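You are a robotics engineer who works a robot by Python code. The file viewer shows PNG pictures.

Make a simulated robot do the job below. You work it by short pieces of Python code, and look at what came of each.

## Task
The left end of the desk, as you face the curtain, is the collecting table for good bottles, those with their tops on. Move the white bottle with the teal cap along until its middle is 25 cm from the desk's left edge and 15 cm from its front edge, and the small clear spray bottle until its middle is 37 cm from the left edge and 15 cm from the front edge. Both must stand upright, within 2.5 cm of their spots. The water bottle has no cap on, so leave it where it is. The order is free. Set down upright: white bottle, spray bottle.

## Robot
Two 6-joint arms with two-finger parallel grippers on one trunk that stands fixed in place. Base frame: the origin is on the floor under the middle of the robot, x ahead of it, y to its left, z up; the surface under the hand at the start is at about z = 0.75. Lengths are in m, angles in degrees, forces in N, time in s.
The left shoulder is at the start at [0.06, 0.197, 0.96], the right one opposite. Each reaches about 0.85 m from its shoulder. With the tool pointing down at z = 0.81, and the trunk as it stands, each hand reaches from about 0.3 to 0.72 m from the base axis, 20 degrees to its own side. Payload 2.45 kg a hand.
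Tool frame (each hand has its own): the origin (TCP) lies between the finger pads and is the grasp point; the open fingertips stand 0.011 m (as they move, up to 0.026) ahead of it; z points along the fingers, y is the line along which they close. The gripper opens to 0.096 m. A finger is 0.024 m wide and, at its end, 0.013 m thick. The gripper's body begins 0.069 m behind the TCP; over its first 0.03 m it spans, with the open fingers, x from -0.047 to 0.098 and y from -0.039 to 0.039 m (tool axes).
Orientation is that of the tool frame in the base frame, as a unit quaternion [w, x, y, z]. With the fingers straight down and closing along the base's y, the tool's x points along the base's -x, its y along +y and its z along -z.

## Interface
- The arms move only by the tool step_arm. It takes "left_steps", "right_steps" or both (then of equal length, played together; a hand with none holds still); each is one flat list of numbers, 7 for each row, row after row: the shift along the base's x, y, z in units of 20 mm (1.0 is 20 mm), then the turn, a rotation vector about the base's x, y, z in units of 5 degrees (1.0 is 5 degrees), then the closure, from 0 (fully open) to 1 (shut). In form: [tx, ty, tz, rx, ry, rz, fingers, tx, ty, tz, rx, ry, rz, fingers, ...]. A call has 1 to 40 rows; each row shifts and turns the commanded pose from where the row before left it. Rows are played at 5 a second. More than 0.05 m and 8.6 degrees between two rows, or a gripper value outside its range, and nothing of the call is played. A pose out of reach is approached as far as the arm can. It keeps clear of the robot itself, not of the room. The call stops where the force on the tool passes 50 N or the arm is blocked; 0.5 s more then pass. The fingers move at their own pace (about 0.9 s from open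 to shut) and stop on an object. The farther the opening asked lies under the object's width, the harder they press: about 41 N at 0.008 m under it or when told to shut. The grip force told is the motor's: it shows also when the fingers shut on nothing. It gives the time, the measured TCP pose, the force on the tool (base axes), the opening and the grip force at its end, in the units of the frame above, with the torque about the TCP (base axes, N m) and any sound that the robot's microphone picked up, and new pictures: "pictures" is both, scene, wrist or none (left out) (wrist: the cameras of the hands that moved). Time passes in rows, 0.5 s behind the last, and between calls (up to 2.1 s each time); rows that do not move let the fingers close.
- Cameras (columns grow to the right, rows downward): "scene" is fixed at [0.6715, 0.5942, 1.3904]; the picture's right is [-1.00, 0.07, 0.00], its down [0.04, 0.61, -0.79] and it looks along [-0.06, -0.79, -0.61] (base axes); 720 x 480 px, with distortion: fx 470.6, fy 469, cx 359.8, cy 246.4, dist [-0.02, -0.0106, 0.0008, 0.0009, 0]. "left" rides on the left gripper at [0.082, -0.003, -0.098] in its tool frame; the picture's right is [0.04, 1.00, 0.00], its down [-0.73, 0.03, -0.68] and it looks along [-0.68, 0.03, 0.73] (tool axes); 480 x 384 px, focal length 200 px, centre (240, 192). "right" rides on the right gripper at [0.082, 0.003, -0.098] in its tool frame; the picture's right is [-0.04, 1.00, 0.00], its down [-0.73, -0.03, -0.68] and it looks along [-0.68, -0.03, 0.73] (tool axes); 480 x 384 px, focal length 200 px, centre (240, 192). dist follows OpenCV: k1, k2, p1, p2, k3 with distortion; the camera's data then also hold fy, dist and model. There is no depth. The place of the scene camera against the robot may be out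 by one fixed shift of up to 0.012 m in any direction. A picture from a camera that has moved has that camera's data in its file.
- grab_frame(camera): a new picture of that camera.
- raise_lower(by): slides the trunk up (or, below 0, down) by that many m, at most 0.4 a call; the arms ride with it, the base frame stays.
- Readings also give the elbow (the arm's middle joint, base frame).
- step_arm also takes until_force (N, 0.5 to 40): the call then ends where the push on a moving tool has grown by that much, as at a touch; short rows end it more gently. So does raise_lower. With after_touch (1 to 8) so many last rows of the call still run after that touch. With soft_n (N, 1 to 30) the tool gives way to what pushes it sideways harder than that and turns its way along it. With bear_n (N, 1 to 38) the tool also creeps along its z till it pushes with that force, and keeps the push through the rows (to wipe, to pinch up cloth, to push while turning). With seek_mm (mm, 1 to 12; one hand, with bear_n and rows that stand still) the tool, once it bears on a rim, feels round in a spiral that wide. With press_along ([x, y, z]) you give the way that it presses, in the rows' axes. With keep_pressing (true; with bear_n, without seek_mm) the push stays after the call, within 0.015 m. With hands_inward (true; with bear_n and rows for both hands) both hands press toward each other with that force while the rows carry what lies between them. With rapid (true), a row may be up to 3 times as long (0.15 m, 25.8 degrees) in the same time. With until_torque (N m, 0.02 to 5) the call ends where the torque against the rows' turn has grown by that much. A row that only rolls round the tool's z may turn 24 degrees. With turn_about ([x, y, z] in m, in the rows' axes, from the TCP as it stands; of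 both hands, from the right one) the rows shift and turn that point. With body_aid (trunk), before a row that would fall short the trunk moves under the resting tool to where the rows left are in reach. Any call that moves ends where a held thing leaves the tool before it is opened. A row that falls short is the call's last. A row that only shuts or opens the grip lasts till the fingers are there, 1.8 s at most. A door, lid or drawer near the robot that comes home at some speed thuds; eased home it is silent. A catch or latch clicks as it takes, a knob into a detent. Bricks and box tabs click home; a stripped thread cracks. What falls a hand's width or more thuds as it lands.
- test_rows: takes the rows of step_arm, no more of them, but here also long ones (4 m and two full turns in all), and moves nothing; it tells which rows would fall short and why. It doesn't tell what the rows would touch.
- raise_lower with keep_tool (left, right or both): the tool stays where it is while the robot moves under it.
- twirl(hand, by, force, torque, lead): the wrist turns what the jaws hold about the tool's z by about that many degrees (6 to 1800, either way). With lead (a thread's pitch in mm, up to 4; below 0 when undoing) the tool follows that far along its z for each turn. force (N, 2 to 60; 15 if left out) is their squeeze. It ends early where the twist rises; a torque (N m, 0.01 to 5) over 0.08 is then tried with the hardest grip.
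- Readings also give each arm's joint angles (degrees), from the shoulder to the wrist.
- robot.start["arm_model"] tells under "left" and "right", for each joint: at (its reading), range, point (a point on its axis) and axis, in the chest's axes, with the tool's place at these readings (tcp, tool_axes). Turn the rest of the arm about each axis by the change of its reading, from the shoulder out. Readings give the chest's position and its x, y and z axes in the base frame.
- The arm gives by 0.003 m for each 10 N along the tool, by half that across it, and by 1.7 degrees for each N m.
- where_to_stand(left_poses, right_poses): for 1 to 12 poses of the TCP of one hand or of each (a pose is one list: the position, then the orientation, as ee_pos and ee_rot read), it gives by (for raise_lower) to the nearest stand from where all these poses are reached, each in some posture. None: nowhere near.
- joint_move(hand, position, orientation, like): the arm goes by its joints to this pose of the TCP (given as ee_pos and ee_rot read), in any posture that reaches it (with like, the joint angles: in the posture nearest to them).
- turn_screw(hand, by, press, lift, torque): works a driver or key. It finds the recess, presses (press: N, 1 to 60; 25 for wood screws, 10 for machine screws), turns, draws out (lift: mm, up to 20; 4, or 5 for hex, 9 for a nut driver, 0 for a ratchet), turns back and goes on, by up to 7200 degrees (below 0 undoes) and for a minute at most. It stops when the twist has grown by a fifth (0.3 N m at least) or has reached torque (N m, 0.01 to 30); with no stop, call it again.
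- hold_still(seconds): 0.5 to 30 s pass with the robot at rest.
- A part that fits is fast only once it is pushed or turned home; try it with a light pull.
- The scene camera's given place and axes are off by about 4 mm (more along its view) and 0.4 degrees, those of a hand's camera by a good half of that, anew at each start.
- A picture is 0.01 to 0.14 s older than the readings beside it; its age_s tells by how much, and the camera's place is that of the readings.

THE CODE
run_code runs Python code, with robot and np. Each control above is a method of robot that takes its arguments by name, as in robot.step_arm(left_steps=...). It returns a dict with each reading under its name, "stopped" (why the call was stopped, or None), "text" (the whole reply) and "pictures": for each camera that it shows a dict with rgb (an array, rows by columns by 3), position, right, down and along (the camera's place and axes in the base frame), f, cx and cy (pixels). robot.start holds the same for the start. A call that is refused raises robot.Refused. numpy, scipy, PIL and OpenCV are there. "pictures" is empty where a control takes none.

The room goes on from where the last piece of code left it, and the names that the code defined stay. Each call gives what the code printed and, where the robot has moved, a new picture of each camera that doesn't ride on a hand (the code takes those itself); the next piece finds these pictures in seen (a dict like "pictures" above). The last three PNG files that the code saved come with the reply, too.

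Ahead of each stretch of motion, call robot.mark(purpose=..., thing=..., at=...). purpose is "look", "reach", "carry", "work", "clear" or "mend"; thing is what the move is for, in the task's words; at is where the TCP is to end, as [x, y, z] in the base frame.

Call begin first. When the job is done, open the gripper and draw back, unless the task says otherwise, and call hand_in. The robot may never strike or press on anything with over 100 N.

Request:
begin()

```text
The code runs in /workdir/runs/start0.
time_s: 0.0
left_ee_pos: [0.4393, 0.0048, 1.001]
left_ee_rot: [-0.001, 0.0, 1.0, 0.0]
left_ft_force: [0.0, 0.9, 0.3]
left_wrist_torque: [0.0, -0.04, -0.04]
left_width: 0.0959
left_gripper_force: 0.0
left_joint angles: [-35.6, 29.1, 0.0, 87.0, -16.7, 76.5, 41.4]
left_elbow: [0.217, 0.1875, 1.2576]
right_ee_pos: [0.3471, -0.3593, 1.0642]
right_ee_rot: [0.0, 0.0, 1.0, 0.0]
right_ft_force: [0.9, 0.2, 0.2]
right_wrist_torque: [0.02, -0.02, -0.04]
right_width: 0.0961
right_gripper_force: 0.0
right_joint angles: [8.0, -5.4, 0.0, 97.3, -19.9, 85.5, -6.9]
right_elbow: [0.065, -0.3095, 1.2736]
trunk travel left (down, up): [-0.435, 0.155]
chest position: [0.0002, -0.0002, 0.9595]
chest axes: [[1.0, 0.0002, -0.0004], [-0.0002, 1.0, 0.0], [0.0004, 0.0, 1.0]]
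at 0 s; pictures: scene
```

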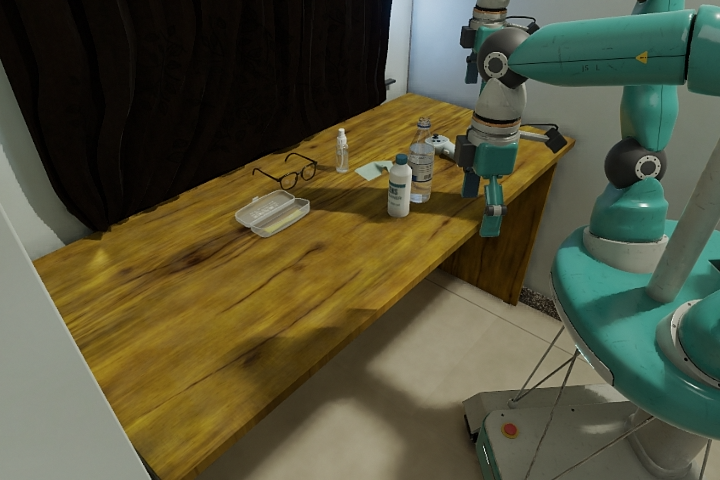

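```python
import numpy as np, cv2
from PIL import Image
print(robot.start.keys())
print(robot.start['arm_model'])
P={}
for c in ['scene','left','right']:
    r=robot.grab_frame(camera=c)
    p=r['pictures'][c]; P[c]=p
    print(c,{k:v for k,v in p.items() if k!='rgb'})
    im=Image.fromarray(p['rgb']); im=im.resize((im.width*2,im.height*2),Image.LANCZOS); im.save(f'{c}0.png')
```

```text
dict_keys(['stopped', 'text', 'time_s', 'left_ee_pos', 'left_ee_rot', 'left_ft_force', 'left_wrist_torque', 'left_width', 'left_gripper_force', 'left_joint angles', 'left_elbow', 'right_ee_pos', 'right_ee_rot', 'right_ft_force', 'right_wrist_torque', 'right_width', 'right_gripper_force', 'right_joint angles', 'right_elbow', 'trunk travel left (down, up)', 'chest position', 'chest axes', 'pictures', 'arm_model'])
{'left': {'at': [-35.64, 29.08, 0.0, 87.0, -16.65, 76.49, 41.37], 'range': [[-129.0, 129.0], [-84.0, 118.0], [0.0, 0.0], [2.0, 147.0], [-164.0, 164.0], [-115.0, 115.0], [-172.0, 172.0]], 'point': [[0.0596, 0.143, -0.147], [0.0596, 0.1972, 0.0015], [0.0992, 0.2006, 0.0937], [0.2169, 0.1856, 0.2989], [0.2962, 0.1293, 0.3107], [0.4378, 0.0047, 0.2655], [0.4378, 0.0047, 0.1955]], 'axis': [[-0.0004, 0.3429, 0.9394], [0.5829, 0.7634, -0.2784], [0.0, 0.0, 0.0], [0.5829, 0.7634, -0.2784], [-0.73, 0.6425, 0.2332], [0.6607, 0.7506, 0.0002], [-0.0005, 0.0001, 1.0]], 'slides': [False, False, False, False, False, False, False], 'tcp': [0.4379, 0.0047, 0.0439], 'tool_axes': [[-1.0, -0.0002, -0.0005], [-0.0002, 1.0, -0.0001], [0.0005, -0.0001, -1.0]]}, 'right': {'at': [8.04, -5.42, 0.0, 97.31, -19.91, 85.47, -6.92], 'range': [[-129.0, 129.0], [-84.0, 118.0], [0.0, 0.0], [2.0, 147.0], [-164.0, 164.0], [-115.0, 115.0], [-172.0, 172.0]], 'point': [[0.0596, -0.1429, -0.147], [0.0596, -0.1972, 0.0015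], [0.0501, -0.2302, 0.0959], [0.0631, -0.3131, 0.3176], [0.1546, -0.3364, 0.3437], [0.3465, -0.3596, 0.3285], [0.3465, -0.3596, 0.2585]], 'axis': [[0.0004, 0.3429, -0.9394], [0.1397, 0.9301, 0.3396], [0.0, 0.0, 0.0], [0.1397, 0.9301, 0.3396], [0.9897, -0.12, -0.0785], [0.1204, 0.9927, 0.0001], [0.0004, 0.0, -1.0]], 'slides': [False, False, False, False, False, False, False], 'tcp': [0.3466, -0.3596, 0.1069], 'tool_axes': [[-1.0, -0.0002, -0.0004], [-0.0002, 1.0, 0.0], [0.0004, 0.0, -1.0]]}}
scene {'position': array([0.6715, 0.5942, 1.3904]), 'right': array([-0.9975,  0.0712,  0.    ]), 'down': array([ 0.0432,  0.6053, -0.7948]), 'along': array([-0.0566, -0.7928, -0.6068]), 'f': 470.6, 'cx': 359.8, 'cy': 246.4, 'fy': 469.0, 'dist': array([-0.02  , -0.0106,  0.0008,  0.0009,  0.    ]), 'model': 'radial', 'age_s': 0.049}
left {'position': array([0.3559, 0.    , 1.0981]), 'right': array([-4.000e-02,  9.992e-01,  4.000e-04]), 'down': array([0.7343, 0.0292, 0.6782]), 'along': array([ 0.6776,  0.0274, -0.7349]), 'f': 200.3, 'cx': 240.0, 'cy': 192.0, 'age_s': 0.031}
right {'position': array([ 0.2655, -0.3569,  1.1612]), 'right': array([4.150e-02, 9.991e-01, 7.000e-04]), 'down': array([ 0.7341, -0.031 ,  0.6784]), 'along': array([ 0.6778, -0.0277, -0.7347]), 'f': 200.3, 'cx': 240.0, 'cy': 192.0, 'age_s': 0.042}
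at 0 s; pictures: scene0.png, left0.png, right0.png
```

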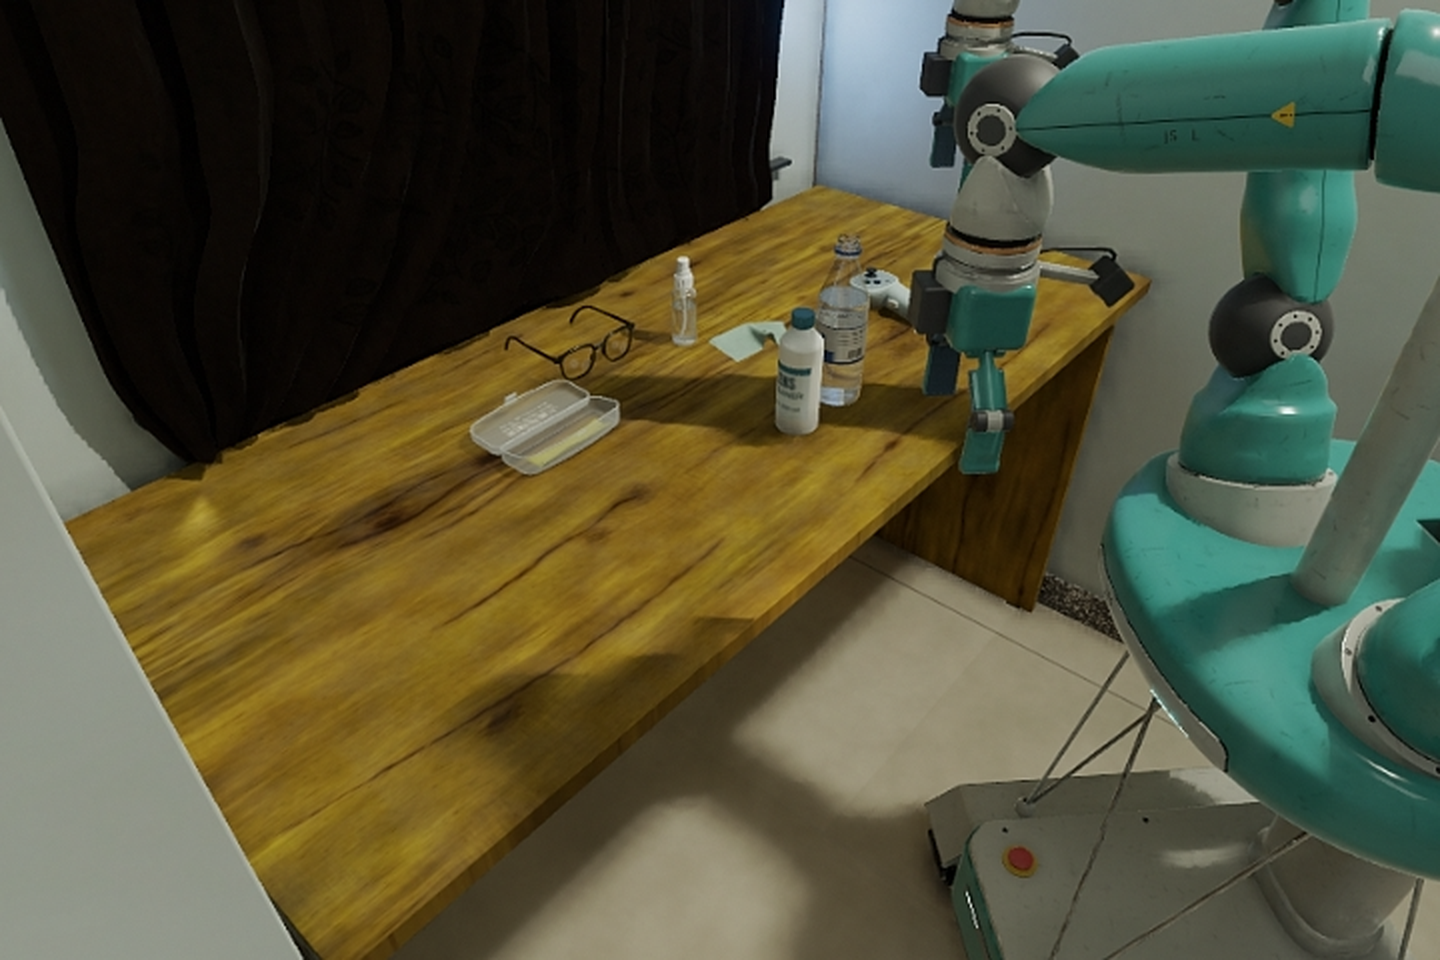

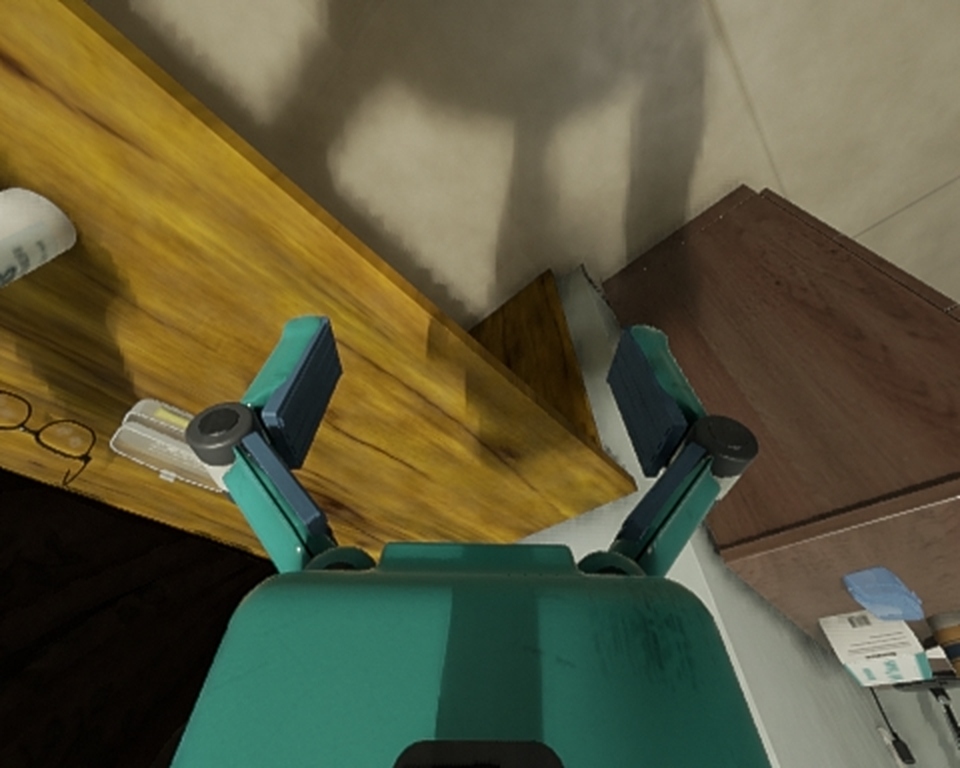

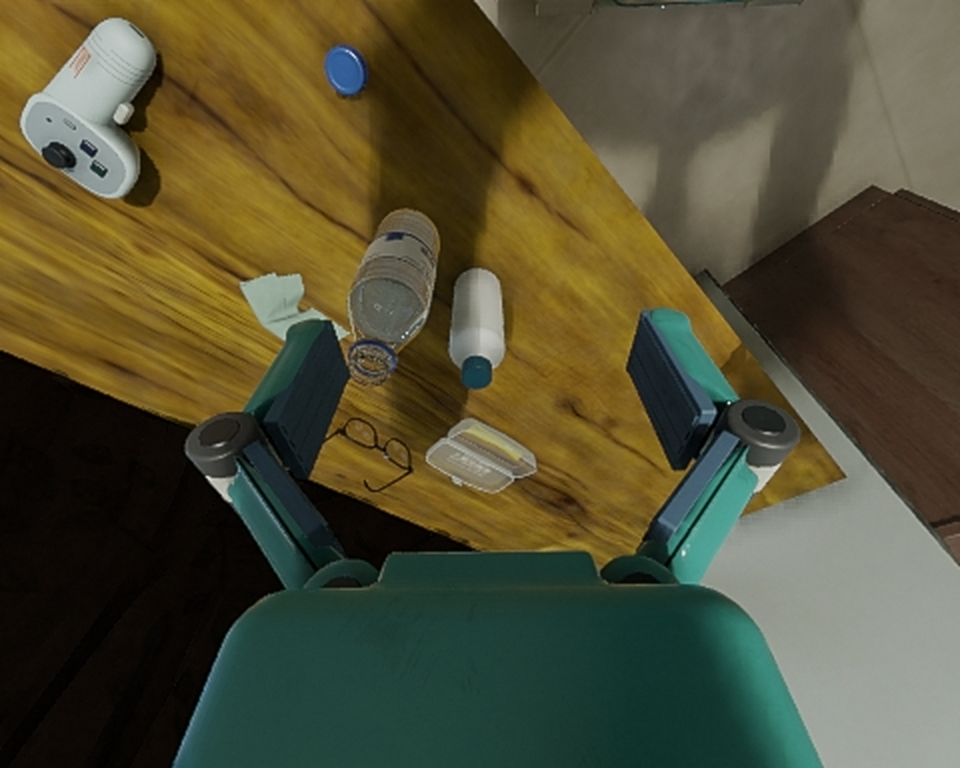

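```python
def ray(p,u,v):
    fx=p['f']; fy=p.get('fy',fx)
    if 'dist' in p:
        K=np.array([[fx,0,p['cx']],[0,fy,p['cy']],[0,0,1]])
        x,y=cv2.undistortPoints(np.array([[[u,v]]],float),K,np.array(p['dist']))[0,0]
    else: x,y=(u-p['cx'])/fx,(v-p['cy'])/fy
    d=x*np.array(p['right'])+y*np.array(p['down'])+np.array(p['along'])
    return np.array(p['position']),d/np.linalg.norm(d)
def onz(p,u,v,z=0.75):
    o,d=ray(p,u,v); return o+d*(z-o[2])/d[2]
def proj(p,X):
    X=np.array(X,float)-p['position']
    x,y,z=X@p['right'],X@p['down'],X@p['along']
    x,y=x/z,y/z
    if 'dist' in p:
        k1,k2,p1,p2,k3=p['dist']; r2=x*x+y*y
        s=1+k1*r2+k2*r2*r2
        x,y=x*s+2*p1*x*y+p2*(r2+2*x*x), y*s+p1*(r2+2*y*y)+2*p2*x*y
    return np.array([p['f']*x+p['cx'],p.get('fy',p['f'])*y+p['cy']]).T
def tri(obs):
    A=np.zeros((3,3));b=np.zeros(3);rs=[]
    for p,u,v in obs:
        o,d=ray(p,u,v);M=np.eye(3)-np.outer(d,d);A+=M;b+=M@o;rs.append((o,M))
    X=np.linalg.solve(A,b)
    return X,[round(float(np.linalg.norm(M@(X-o))),4) for o,M in rs]
from PIL import ImageDraw
def crop(p,x0,y0,x1,y1,s,name,gain=1.0,pts=None,step=10):
    a=np.clip(p['rgb'].astype(float)*gain,0,255).astype(np.uint8)
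    im=Image.fromarray(a).crop((x0,y0,x1,y1)).resize(((x1-x0)*s,(y1-y0)*s),Image.BICUBIC)
    d=ImageDraw.Draw(im)
    for x in range((x0//step+1)*step,x1,step):
        X=(x-x0+.5)*s; d.line([X,0,X,8],fill='red'); d.text((X+2,8),str(x),fill='red')
    for y in range((y0//step+1)*step,y1,step):
        Y=(y-y0+.5)*s; d.line([0,Y,8,Y],fill='red'); d.text((10,Y-5),str(y),fill='red')
    if pts is not None:
        for u,v in pts:
            X=(u-x0+.5)*s;Y=(v-y0+.5)*s; d.ellipse([X-1.5,Y-1.5,X+1.5,Y+1.5],fill='magenta')
    im.save(name)
crop(P['scene'],320,105,460,225,8,'a.png')
crop(P['right'],130,90,290,260,6,'b.png')
crop(P['scene'],0,240,260,480,4,'c.png')
for u,v in [(33,261),(155,479),(195,479),(575,140),(408,93)]: print((u,v),onz(P['scene'],u,v))
print(onz(P['left'],318,244),onz(P['right'],423,239))
print(tri([(P['left'],318,244),(P['right'],423,239)]))
```

```text
(33, 261) [ 1.32813777 -0.24143026  0.75      ]
(155, 479) [0.92915578 0.26233692 0.75      ]
(195, 479) [0.87413877 0.26560475 0.75      ]
(575, 140) [-0.11886767 -0.75836741  0.75      ]
(408, 93) [ 0.35108325 -1.22713703  0.75      ]
[0.88717246 0.26423883 0.75      ] [0.90065272 0.27100148 0.75      ]
(array([0.89418449, 0.26666619, 0.74980451]), [0.0037, 0.0037])
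at 0 s; pictures: a.png, b.png, c.png
```

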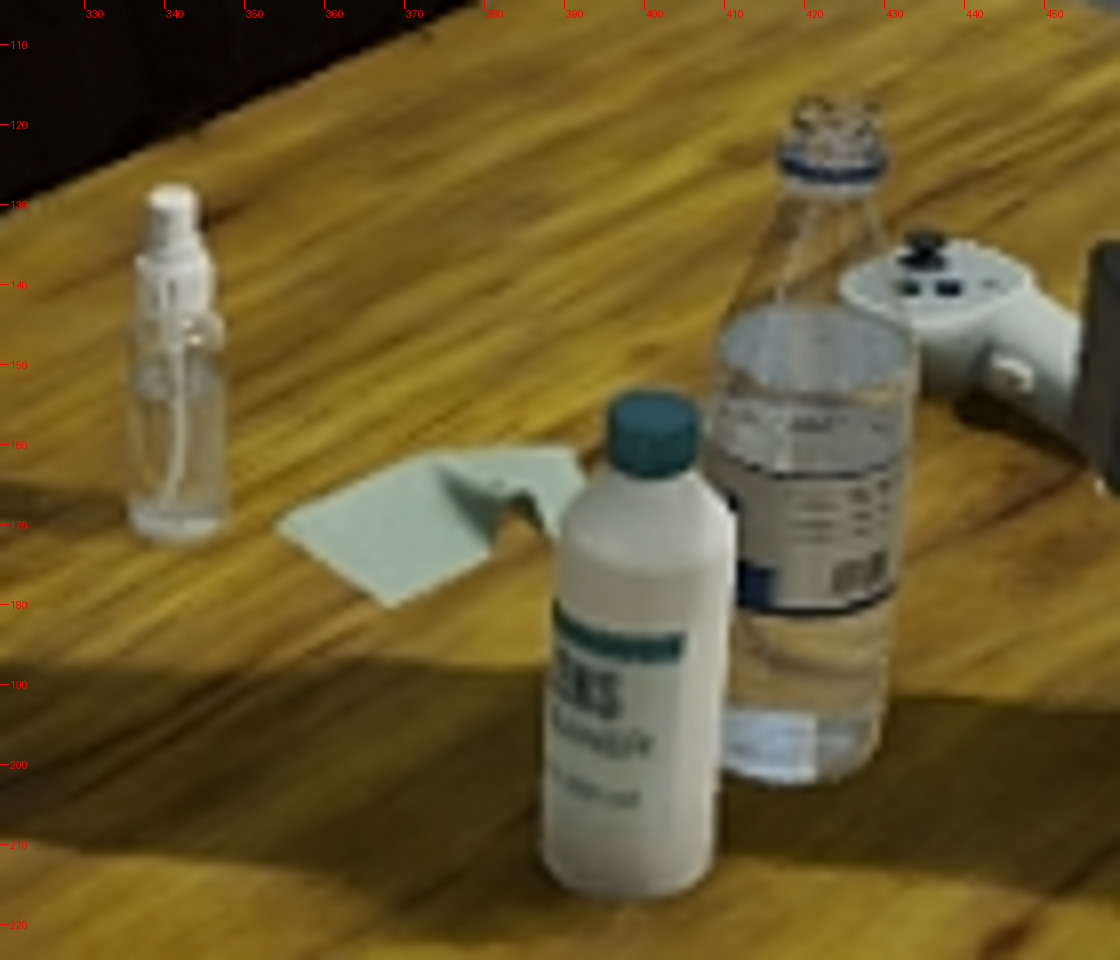

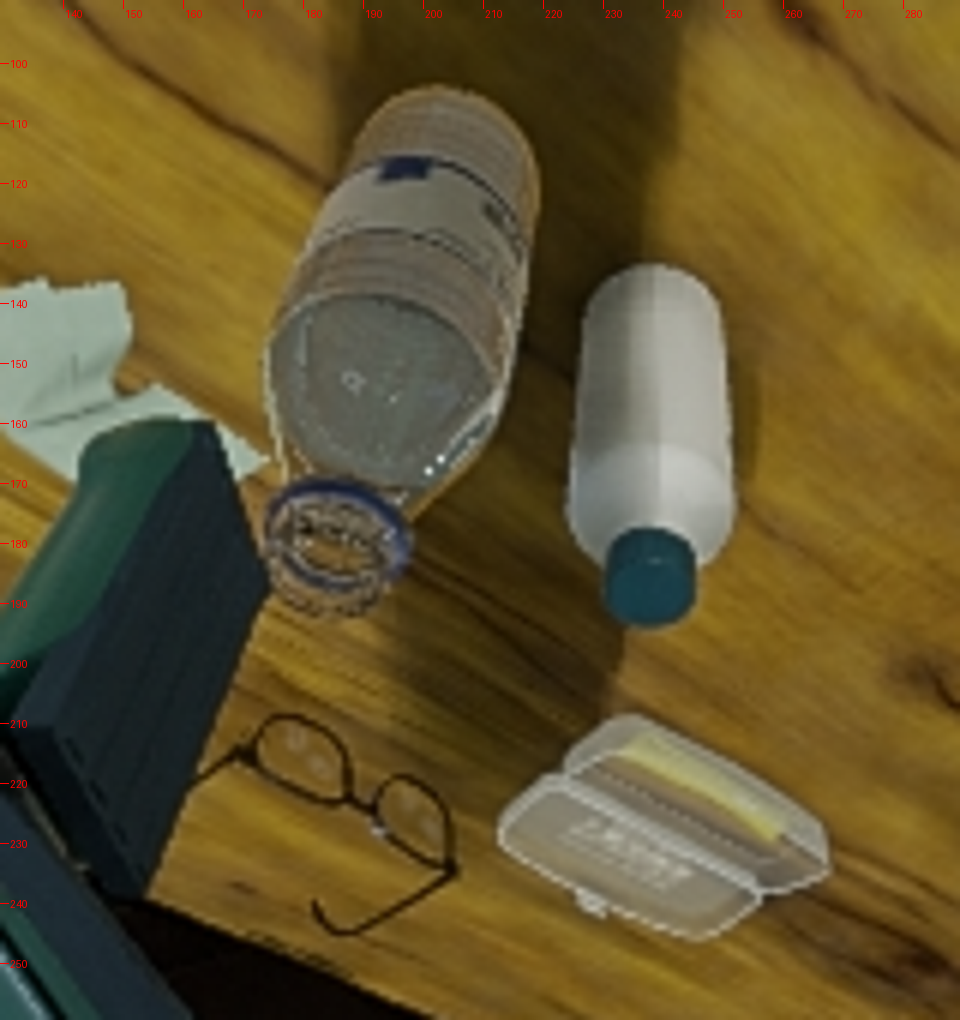

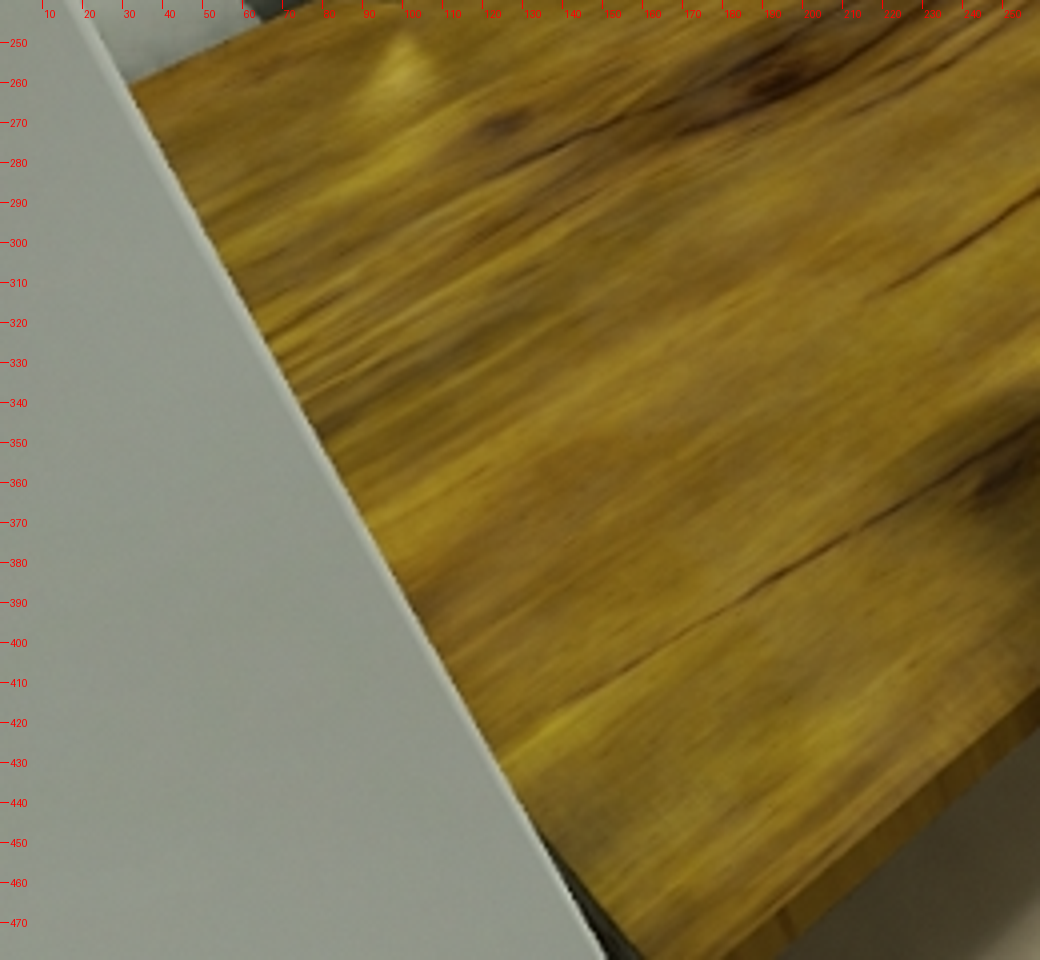

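```python
def rect(p,x0,x1,y0,y1,res,z=0.75):
    xs=np.arange(x1,x0,-res); ys=np.arange(y1,y0,-res)
    X,Y=np.meshgrid(xs,ys,indexing='ij')
    pts=np.stack([X,Y,np.full_like(X,z)],-1).reshape(-1,3)
    uv=proj(p,pts).reshape(X.shape+(2,)).astype(np.float32)
    dep=((pts-p['position'])@p['along']).reshape(X.shape)
    uv[dep<0.05]=-10
    im=Image.fromarray(cv2.remap(p['rgb'],uv[...,0],uv[...,1],cv2.INTER_CUBIC))
    d=ImageDraw.Draw(im)
    for x in np.arange(np.ceil(x0*10)/10,x1,0.1):
        for y in np.arange(np.ceil(y0*10)/10,y1,0.1):
            u=(y1-y)/res;v=(x1-x)/res
            d.ellipse([u-1,v-1,u+1,v+1],fill='cyan'); d.text((u+2,v),f'{x:.1f},{y:.1f}',fill='cyan')
    return im
for c,n in zip(P,'abc'): rect(P[c],0.1,1.3,-0.8,0.5,0.00125).save(n+'.png')
```

```text
at 0 s; pictures: a.png, b.png, c.png
```

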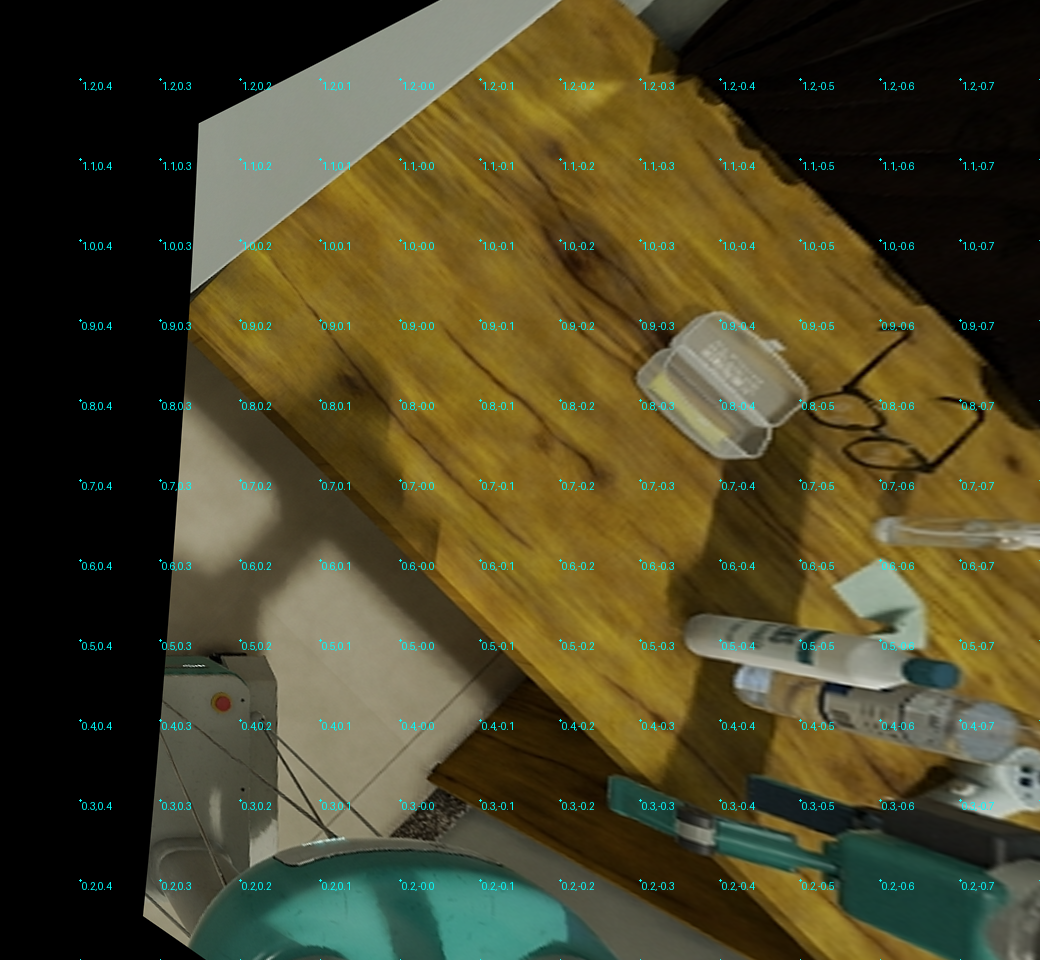

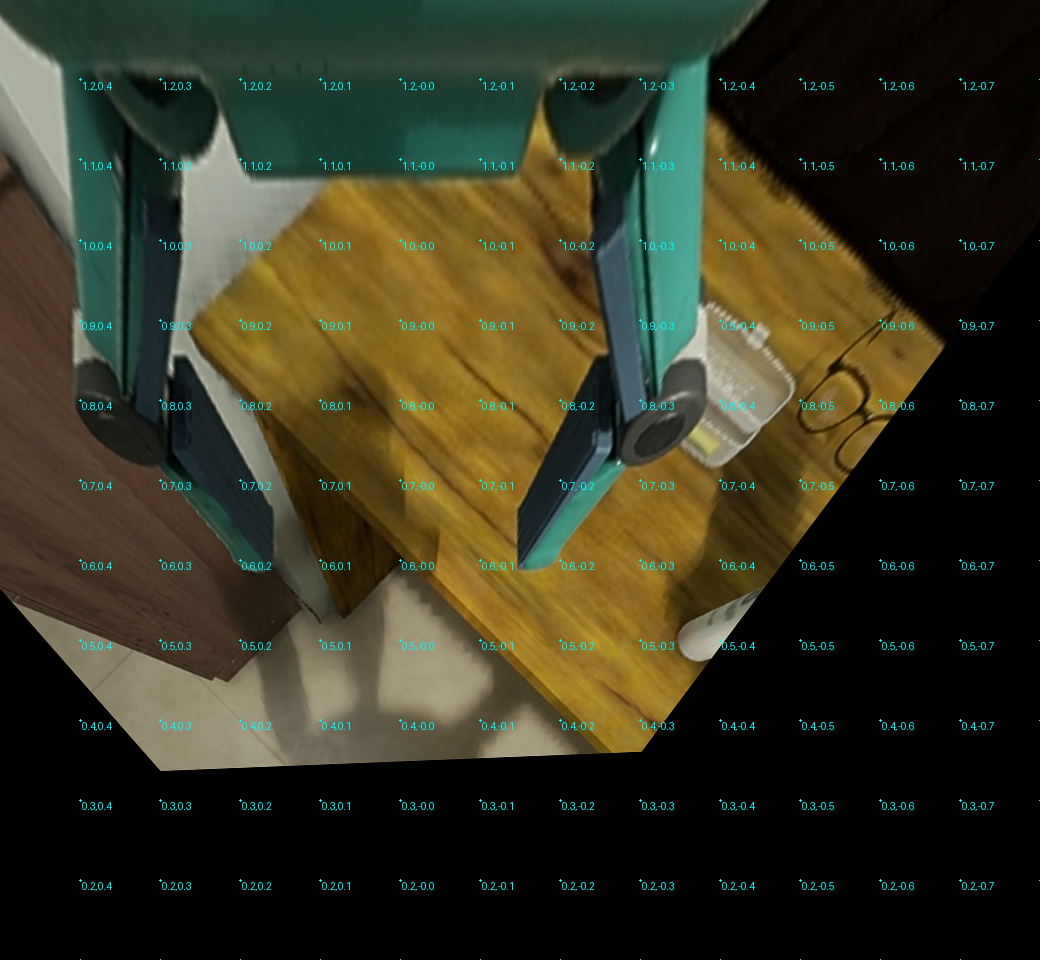

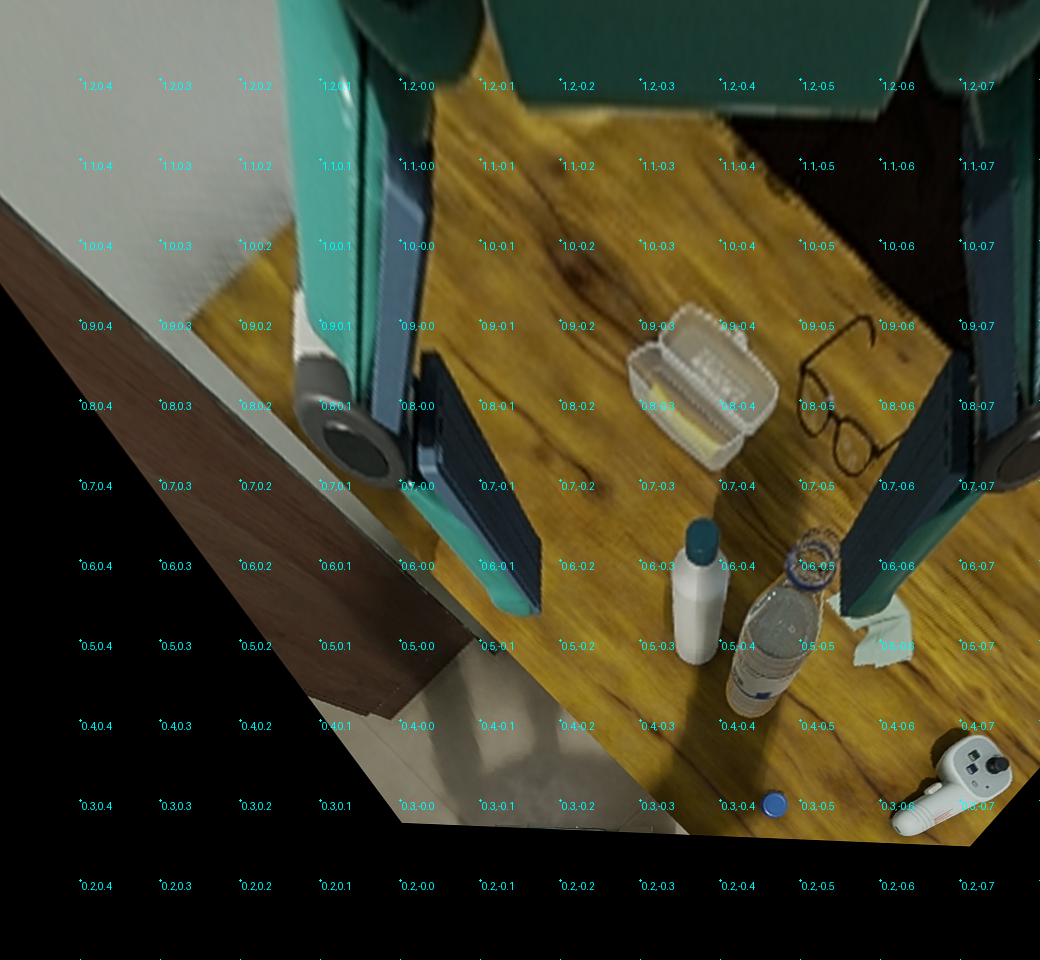

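```python
def avg(c,n=8):
    ps=[robot.grab_frame(camera=c)['pictures'][c] for _ in range(n)]
    p=dict(ps[-1]); p['rgb']=np.mean([q['rgb'].astype(float) for q in ps],0).round().astype(np.uint8); return p
for c in P: P[c]=avg(c,4)
crop(P['left'],200,150,330,280,7,'a.png',1.4)
crop(P['right'],330,130,450,270,7,'b.png',1.4)
crop(P['scene'],440,120,540,250,7,'c.png',1.4,pts=[proj(P['scene'],np.array(robot.start['left_ee_pos'])+[dx,dy,-0.011]) for dx in(-.012,.012) for dy in (-.061,-.048,.048,.061)])
```

```text
at 0 s; pictures: a.png, b.png, c.png
```

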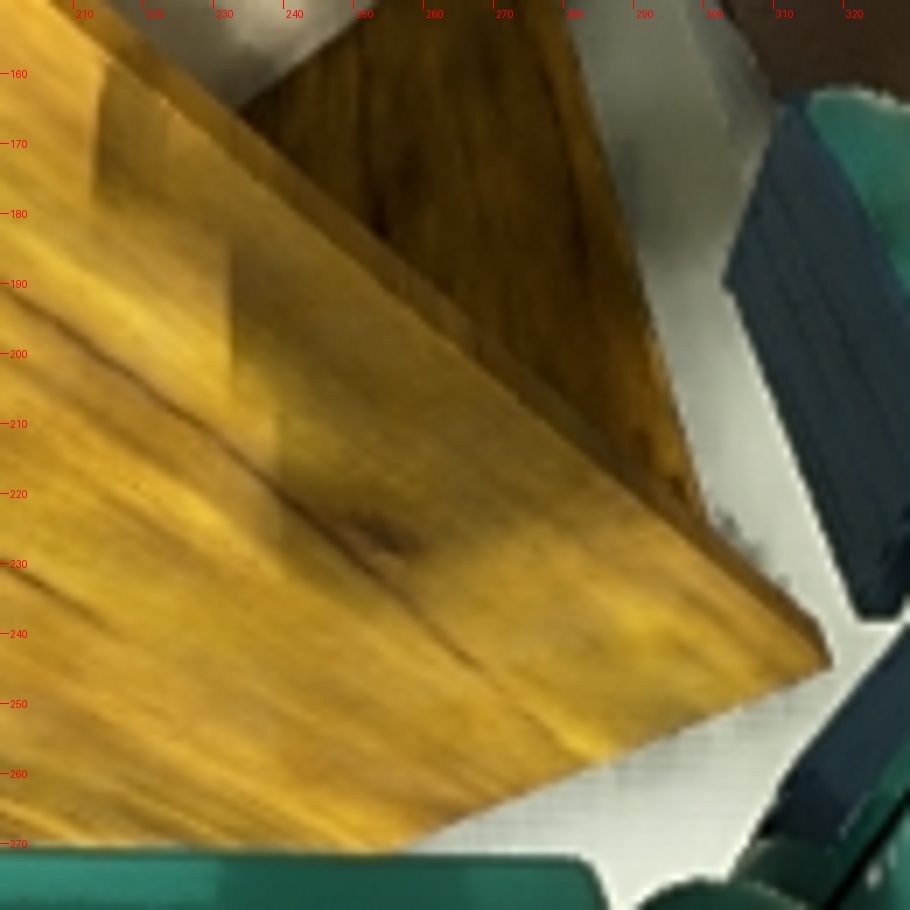

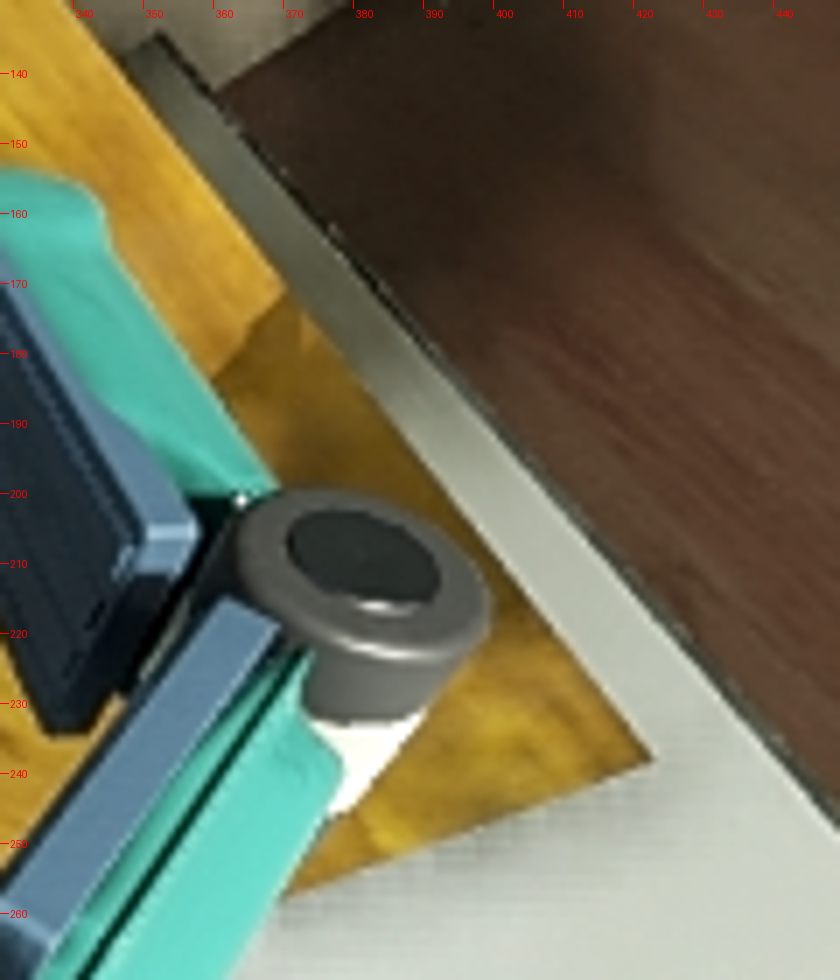

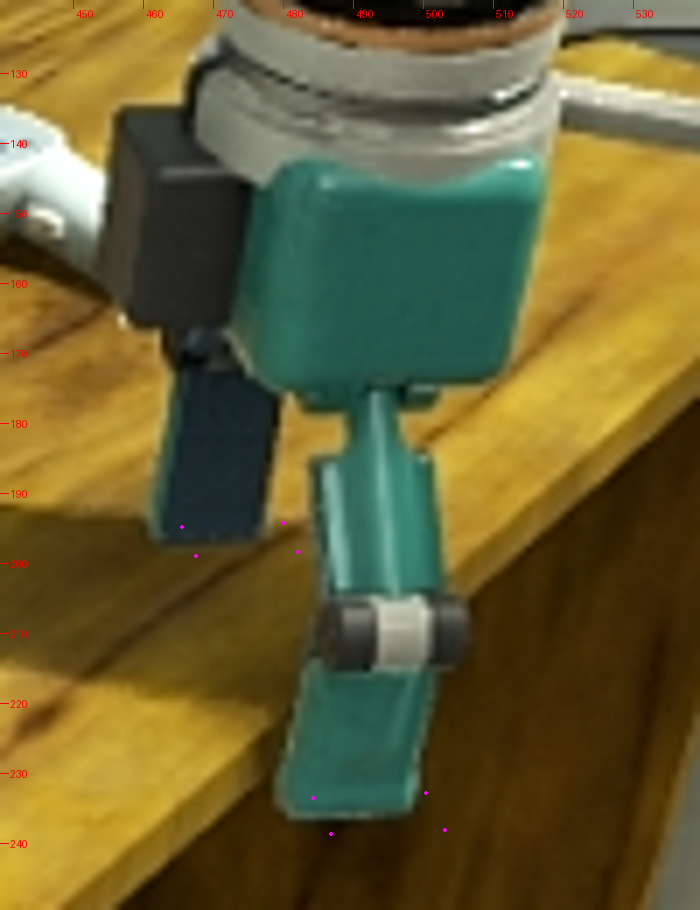

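```python
from scipy.optimize import least_squares
from scipy.spatial.transform import Rotation as Rot
from scipy.ndimage import map_coordinates, gaussian_filter
def patch(p,c,h,res,z):
    g=np.arange(-h,h+1)*res
    X,Y=np.meshgrid(c[0]+g,c[1]+g,indexing='ij')
    uv=proj(p,np.stack([X,Y,np.full_like(X,z)],-1).reshape(-1,3)).reshape(X.shape+(2,)).astype(np.float32)
    a=cv2.remap(p['rgb'],uv[...,0],uv[...,1],cv2.INTER_CUBIC).astype(np.float32)
    wood=((a[...,0]>a[...,2]*1.8)&(a[...,0]>=a[...,1])&(a[...,0]>20)).mean()
    l=np.log(a[...,:2].sum(-1)+10)
    return (gaussian_filter(l,1.5)-gaussian_filter(l,8)).astype(np.float32),wood
def match(pa,pb,z=0.755,res=0.002,h=22,s=12):
    out=[]
    for x in np.arange(0.2,1.2,0.04):
        for y in np.arange(-0.8,0.3,0.04):
            A,wa=patch(pa,(x,y),h,res,z)
            if wa<0.995: continue
            B,wb=patch(pb,(x,y),h+s,res,z)
            if wb<0.97: continue
            R=cv2.matchTemplate(B,A,cv2.TM_CCOEFF_NORMED)
            i,j=np.unravel_index(R.argmax(),R.shape)
            if R[i,j]<0.85 or min(i,j)<1 or max(i,j)>2*s-1: continue
            H=np.array([[R[i+1,j]+R[i-1,j]-2*R[i,j],(R[i+1,j+1]+R[i-1,j-1]-R[i+1,j-1]-R[i-1,j+1])/4],[0,R[i,j+1]+R[i,j-1]-2*R[i,j]]]);H[1,0]=H[0,1]
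            if np.linalg.eigvalsh(-H)[0]<0.012: continue
            d=-np.linalg.solve(H,[(R[i+1,j]-R[i-1,j])/2,(R[i,j+1]-R[i,j-1])/2])
            off=(np.array([i,j])+d-s)*res
            out.append((proj(pa,[x,y,z]),proj(pb,[x+off[0],y+off[1],z]),(round(x,2),round(y,2)),off.round(4),round(float(R[i,j]),2)))
    return out
M={}
for a,b in [('scene','left'),('scene','right'),('left','right')]:
    M[a,b]=match(P[a],P[b]); print(a,b,len(M[a,b]))
    for m in M[a,b][::3]: print('  ',m[2:])
def edgepts(p,a,b,n=12,w=2.5,ch=None):
    a=np.array(a,float);b=np.array(b,float);t=(b-a)/np.linalg.norm(b-a);nn=np.array([-t[1],t[0]]);out=[]
    I=p['rgb'].astype(float)
    for s in np.linspace(0,1,n):
        c=a+(b-a)*s; ds=np.arange(-w,w+.01,.1)
        prof=np.array([np.mean([map_coordinates(I[...,k],[(c+t*q)[1]+ds*nn[1],(c+t*q)[0]+ds*nn[0]],order=3,mode='nearest') for q in(-2,-1,0,1,2)],0) for k in range(3)])
        g=np.linalg.norm(np.gradient(prof,axis=1),axis=0); out.append(c+nn*ds[g.argmax()])
    return np.array(out)
E={('left','f'):edgepts(P['left'],(45,11),(310,237)),('left','l'):edgepts(P['left'],(263,267.5),(313,246.5),6),
   ('right','f'):np.vstack([edgepts(P['right'],(242,5),(388,193),10),edgepts(P['right'],(405,215),(419,233),2)]),('right','l'):edgepts(P['right'],(375,256.5),(418,240),6),
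   ('scene','f'):edgepts(P['scene'],(188,474),(472,226)),('scene','l'):edgepts(P['scene'],(143,456),(158,475),4,2)}
for k,e in E.items():
    W=np.array([onz(P[k[0]],*q,0.755)[:2] for q in e]);c=W.mean(0);u,s,vt=np.linalg.svd(W-c)
    print(k,c.round(4),np.degrees(np.arctan(vt[0,1]/vt[0,0])).round(2),((W-c)@vt[1]*1000).round(1))
crop(P['scene'],120,190,500,480,3,'a.png',1.4,pts=np.vstack([E['scene','f'],E['scene','l']]),step=50)
crop(P['left'],0,0,340,290,3,'b.png',1.4,pts=np.vstack([E['left','f'],E['left','l']]),step=50)
```

```text
scene left 18
   ((np.float64(0.48), np.float64(-0.28)), array([-0.0103,  0.0029]), 0.85)
   ((np.float64(0.64), np.float64(-0.4)), array([-0.0178,  0.0038]), 0.95)
   ((np.float64(0.64), np.float64(-0.04)), array([-0.0132, -0.0047]), 0.87)
   ((np.float64(0.76), np.float64(-0.08)), array([-0.0182, -0.0049]), 0.95)
   ((np.float64(0.84), np.float64(0.12)), array([-0.0198, -0.0091]), 0.88)
   ((np.float64(0.92), np.float64(0.0)), array([-0.0225, -0.006 ]), 0.88)
scene right 12
   ((np.float64(0.48), np.float64(-0.8)), array([-0.0216,  0.0066]), 0.95)
   ((np.float64(0.56), np.float64(-0.24)), array([-0.0195, -0.0065]), 0.93)
   ((np.float64(0.64), np.float64(-0.24)), array([-0.0189, -0.006 ]), 0.91)
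   ((np.float64(0.76), np.float64(-0.2)), array([-0.02  , -0.0071]), 0.98)
left right 6
   ((np.float64(0.48), np.float64(-0.28)), array([-0.0045, -0.0044]), 0.97)
   ((np.float64(0.88), np.float64(-0.12)), array([-0.0004, -0.0078]), 0.94)
('left', 'f') [ 0.5494 -0.071 ] 45.1 [-0.2 -0.1  0.   0.  -0.1 -0.1  0.  -0.   0.4  0.4  0.  -0.4]
('left', 'l') [0.9655 0.1833] -45.26 [-0.1 -0.  -0.   0.   0.6 -0.5]
('right', 'f') [ 0.4896 -0.1315] 44.64 [ 0.3  0.   0.2  0.  -0.  -0.2 -0.3 -0.3  0.1 -0.2  0.2  0.1]
('right', 'l') [0.9505 0.1973] -45.78 [-0.2 -0.   0.9 -0.6 -0.5  0.4]
('scene', 'f') [0.6569 0.0283] 45.26 [ 0.3 -0.  -0.1 -0.2 -0.3 -0.1  0.1  0.5  0.1 -0.1 -0.1 -0. ]
('scene', 'l') [0.9393 0.2457] -45.12 [ 0.1 -0.1 -0.1  0.1]
at 0 s; pictures: a.png, b.png
```

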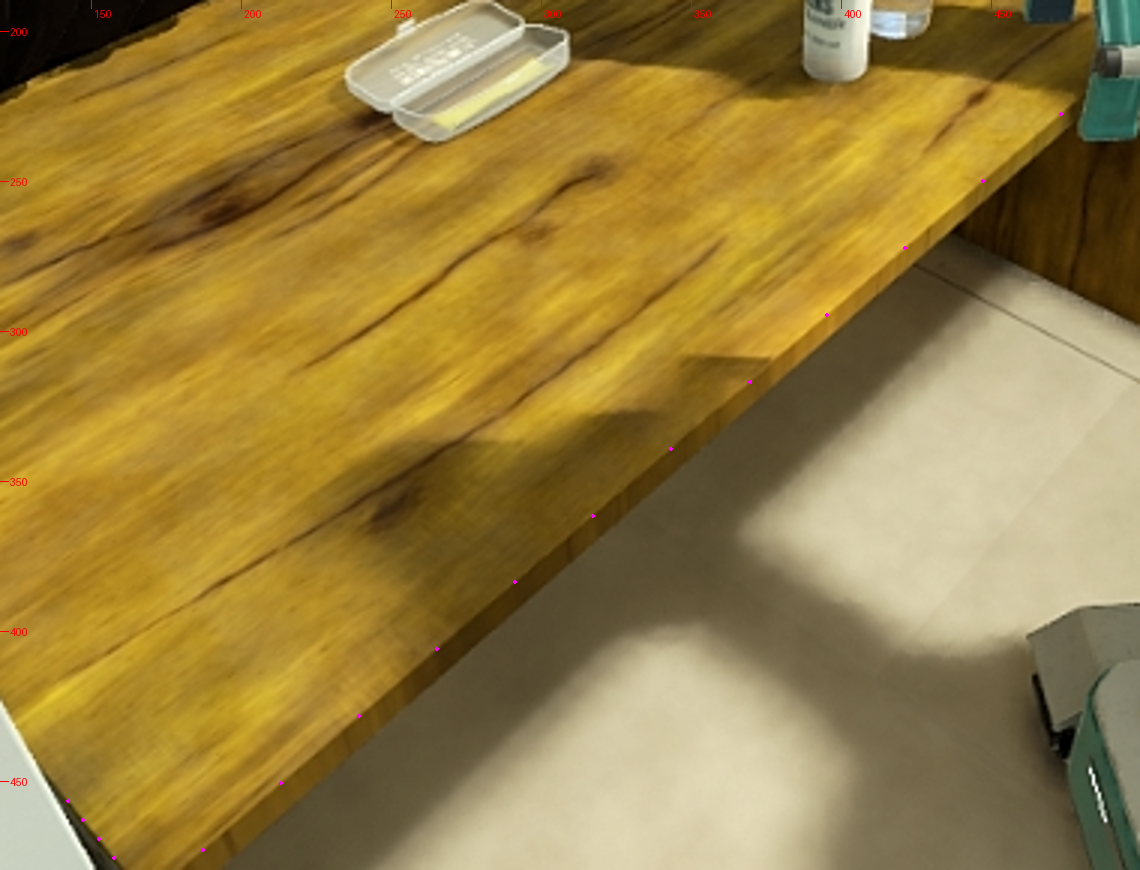

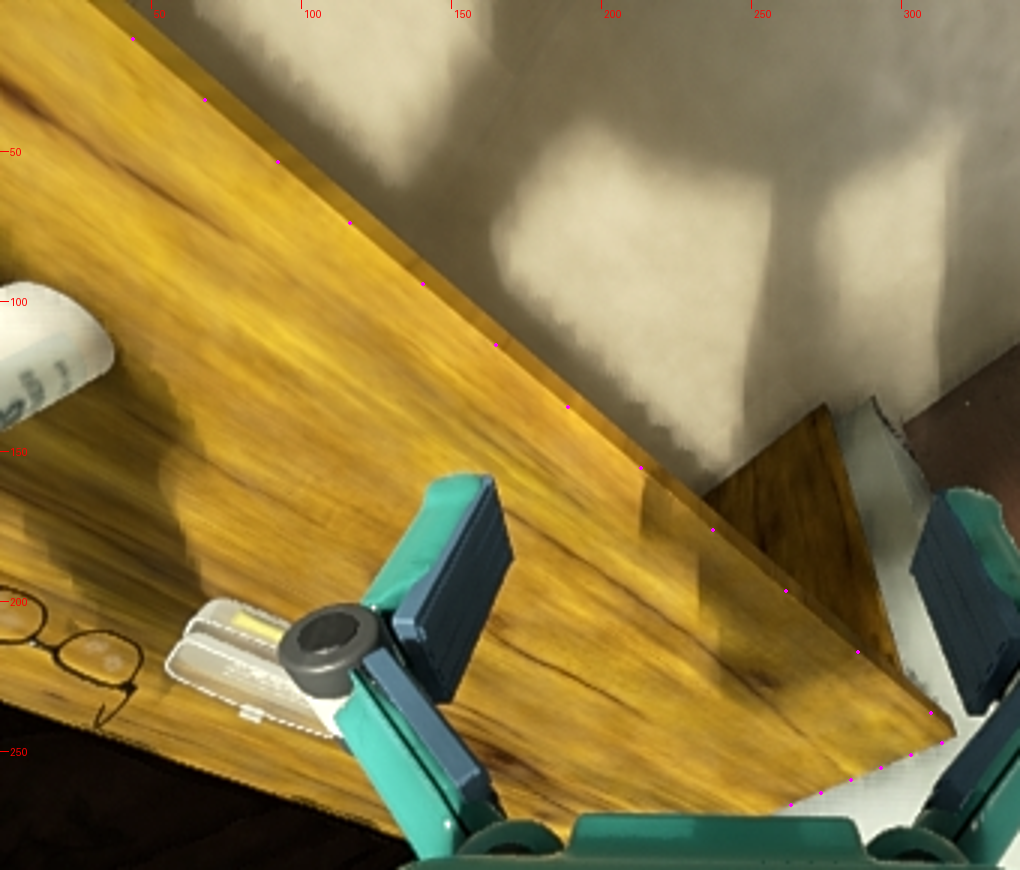

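```python
def pert(p,v):
    q=dict(p);R=Rot.from_rotvec(v[3:6]).as_matrix()
    q['position']=p['position']+v[:3]
    for k in('right','down','along'): q[k]=R@p[k]
    return q
names=['scene','left','right']
L0=np.array(robot.start['left_ee_pos'])
def resid(v):
    Q={c:pert(P[c],v[6*i:6*i+6]) for i,c in enumerate(names)}
    z,cx,cy,th=v[18:22]
    r=[v[0:3]/0.007,v[3:6]/np.radians(.3),v[6:9]/0.002,v[9:12]/np.radians(.2),v[12:15]/.002,v[15:18]/np.radians(.2),[(z-0.75)/0.01]]
    for (a,b),ms in M.items():
        for m in ms: r.append((onz(Q[a],*m[0],z)-onz(Q[b],*m[1],z))[:2]/0.003)
    ea=np.array([-np.cos(th),-np.sin(th)]); eb=np.array([np.sin(th),-np.cos(th)])
    for (c,k),e in E.items():
        r.append([(onz(Q[c],*q,z)[:2]-[cx,cy])@(eb if k=='f' else ea)/0.003 for q in e])
    r.append((proj(Q['scene'],L0+[0,-.048,-.011])-[469.3,197])/1.0)
    X,e=tri([(Q['scene'],401,156),(Q['right'],237.7,188)]); r.append([e[0]/0.001])
    return np.concatenate([np.ravel(x) for x in r])
v0=np.zeros(22);v0[18:]=[.75,.89,.265,np.pi/4]
S=least_squares(resid,v0,loss='soft_l1',x_scale=0.01);v=S.x
cov=np.linalg.inv(S.jac.T@S.jac)
print(v.round(4),np.sqrt(np.diag(cov))[18:].round(4),np.std(S.fun),S.fun[:19].round(1),S.fun[-3:])
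Q={c:pert(P[c],v[6*i:6*i+6]) for i,c in enumerate(names)}
zt,cx,cy,th=v[18:];C=np.array([cx,cy])
ea=np.array([-np.cos(th),-np.sin(th)]); eb=np.array([np.sin(th),-np.cos(th)])
TW=C+.25*ea+.15*eb;TS=C+.37*ea+.15*eb;print('targets',TW,TS)
print('white cap top',tri([(Q['scene'],401,156),(Q['right'],237.7,188)]))
print('water top',tri([(Q['scene'],423.7,119),(Q['right'],184,184)]))
print('white base',onz(Q['scene'],397.8,210.5,zt),onz(Q['scene'],397.5,216.7,zt),onz(Q['right'],238.5,133.2,zt))
print('spray base',onz(Q['scene'],341.5,169,zt),onz(Q['scene'],341.5,172.3,zt))
```

```text
[-4.500e-03 -3.500e-03 -3.700e-03  1.900e-03  8.000e-04 -7.200e-03
 -2.600e-03  8.000e-04  9.000e-04  2.000e-03 -3.200e-03 -1.700e-03
  1.100e-03 -6.000e-04  1.000e-04 -1.000e-03 -1.700e-03  2.100e-03
  7.480e-01  8.992e-01  2.735e-01  7.822e-01] [0.0024 0.0043 0.0036 0.0034] 0.3190326013705447 [-0.6 -0.5 -0.5  0.4  0.1 -1.4 -1.3  0.4  0.4  0.6 -0.9 -0.5  0.5 -0.3
  0.1 -0.3 -0.5  0.6 -0.2] [ 0.42231678 -0.22520481  0.1       ]
targets [ 0.82761914 -0.00908253] [ 0.74249453 -0.09366268]
white cap top (array([ 0.49735131, -0.3706437 ,  0.90155358]), [0.0001, 0.0001])
water top (array([ 0.43678253, -0.43889905,  0.95946184]), [0.0006, 0.0006])
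white base [ 0.49566989 -0.37934944  0.74801827] [ 0.50033635 -0.35196647  0.74801827] [ 0.47191741 -0.36903492  0.74801827]
spray base [ 0.62462283 -0.60665089  0.74801827] [ 0.62554656 -0.58710466  0.74801827]
at 0 s; pictures: none, as the robot has not moved
```

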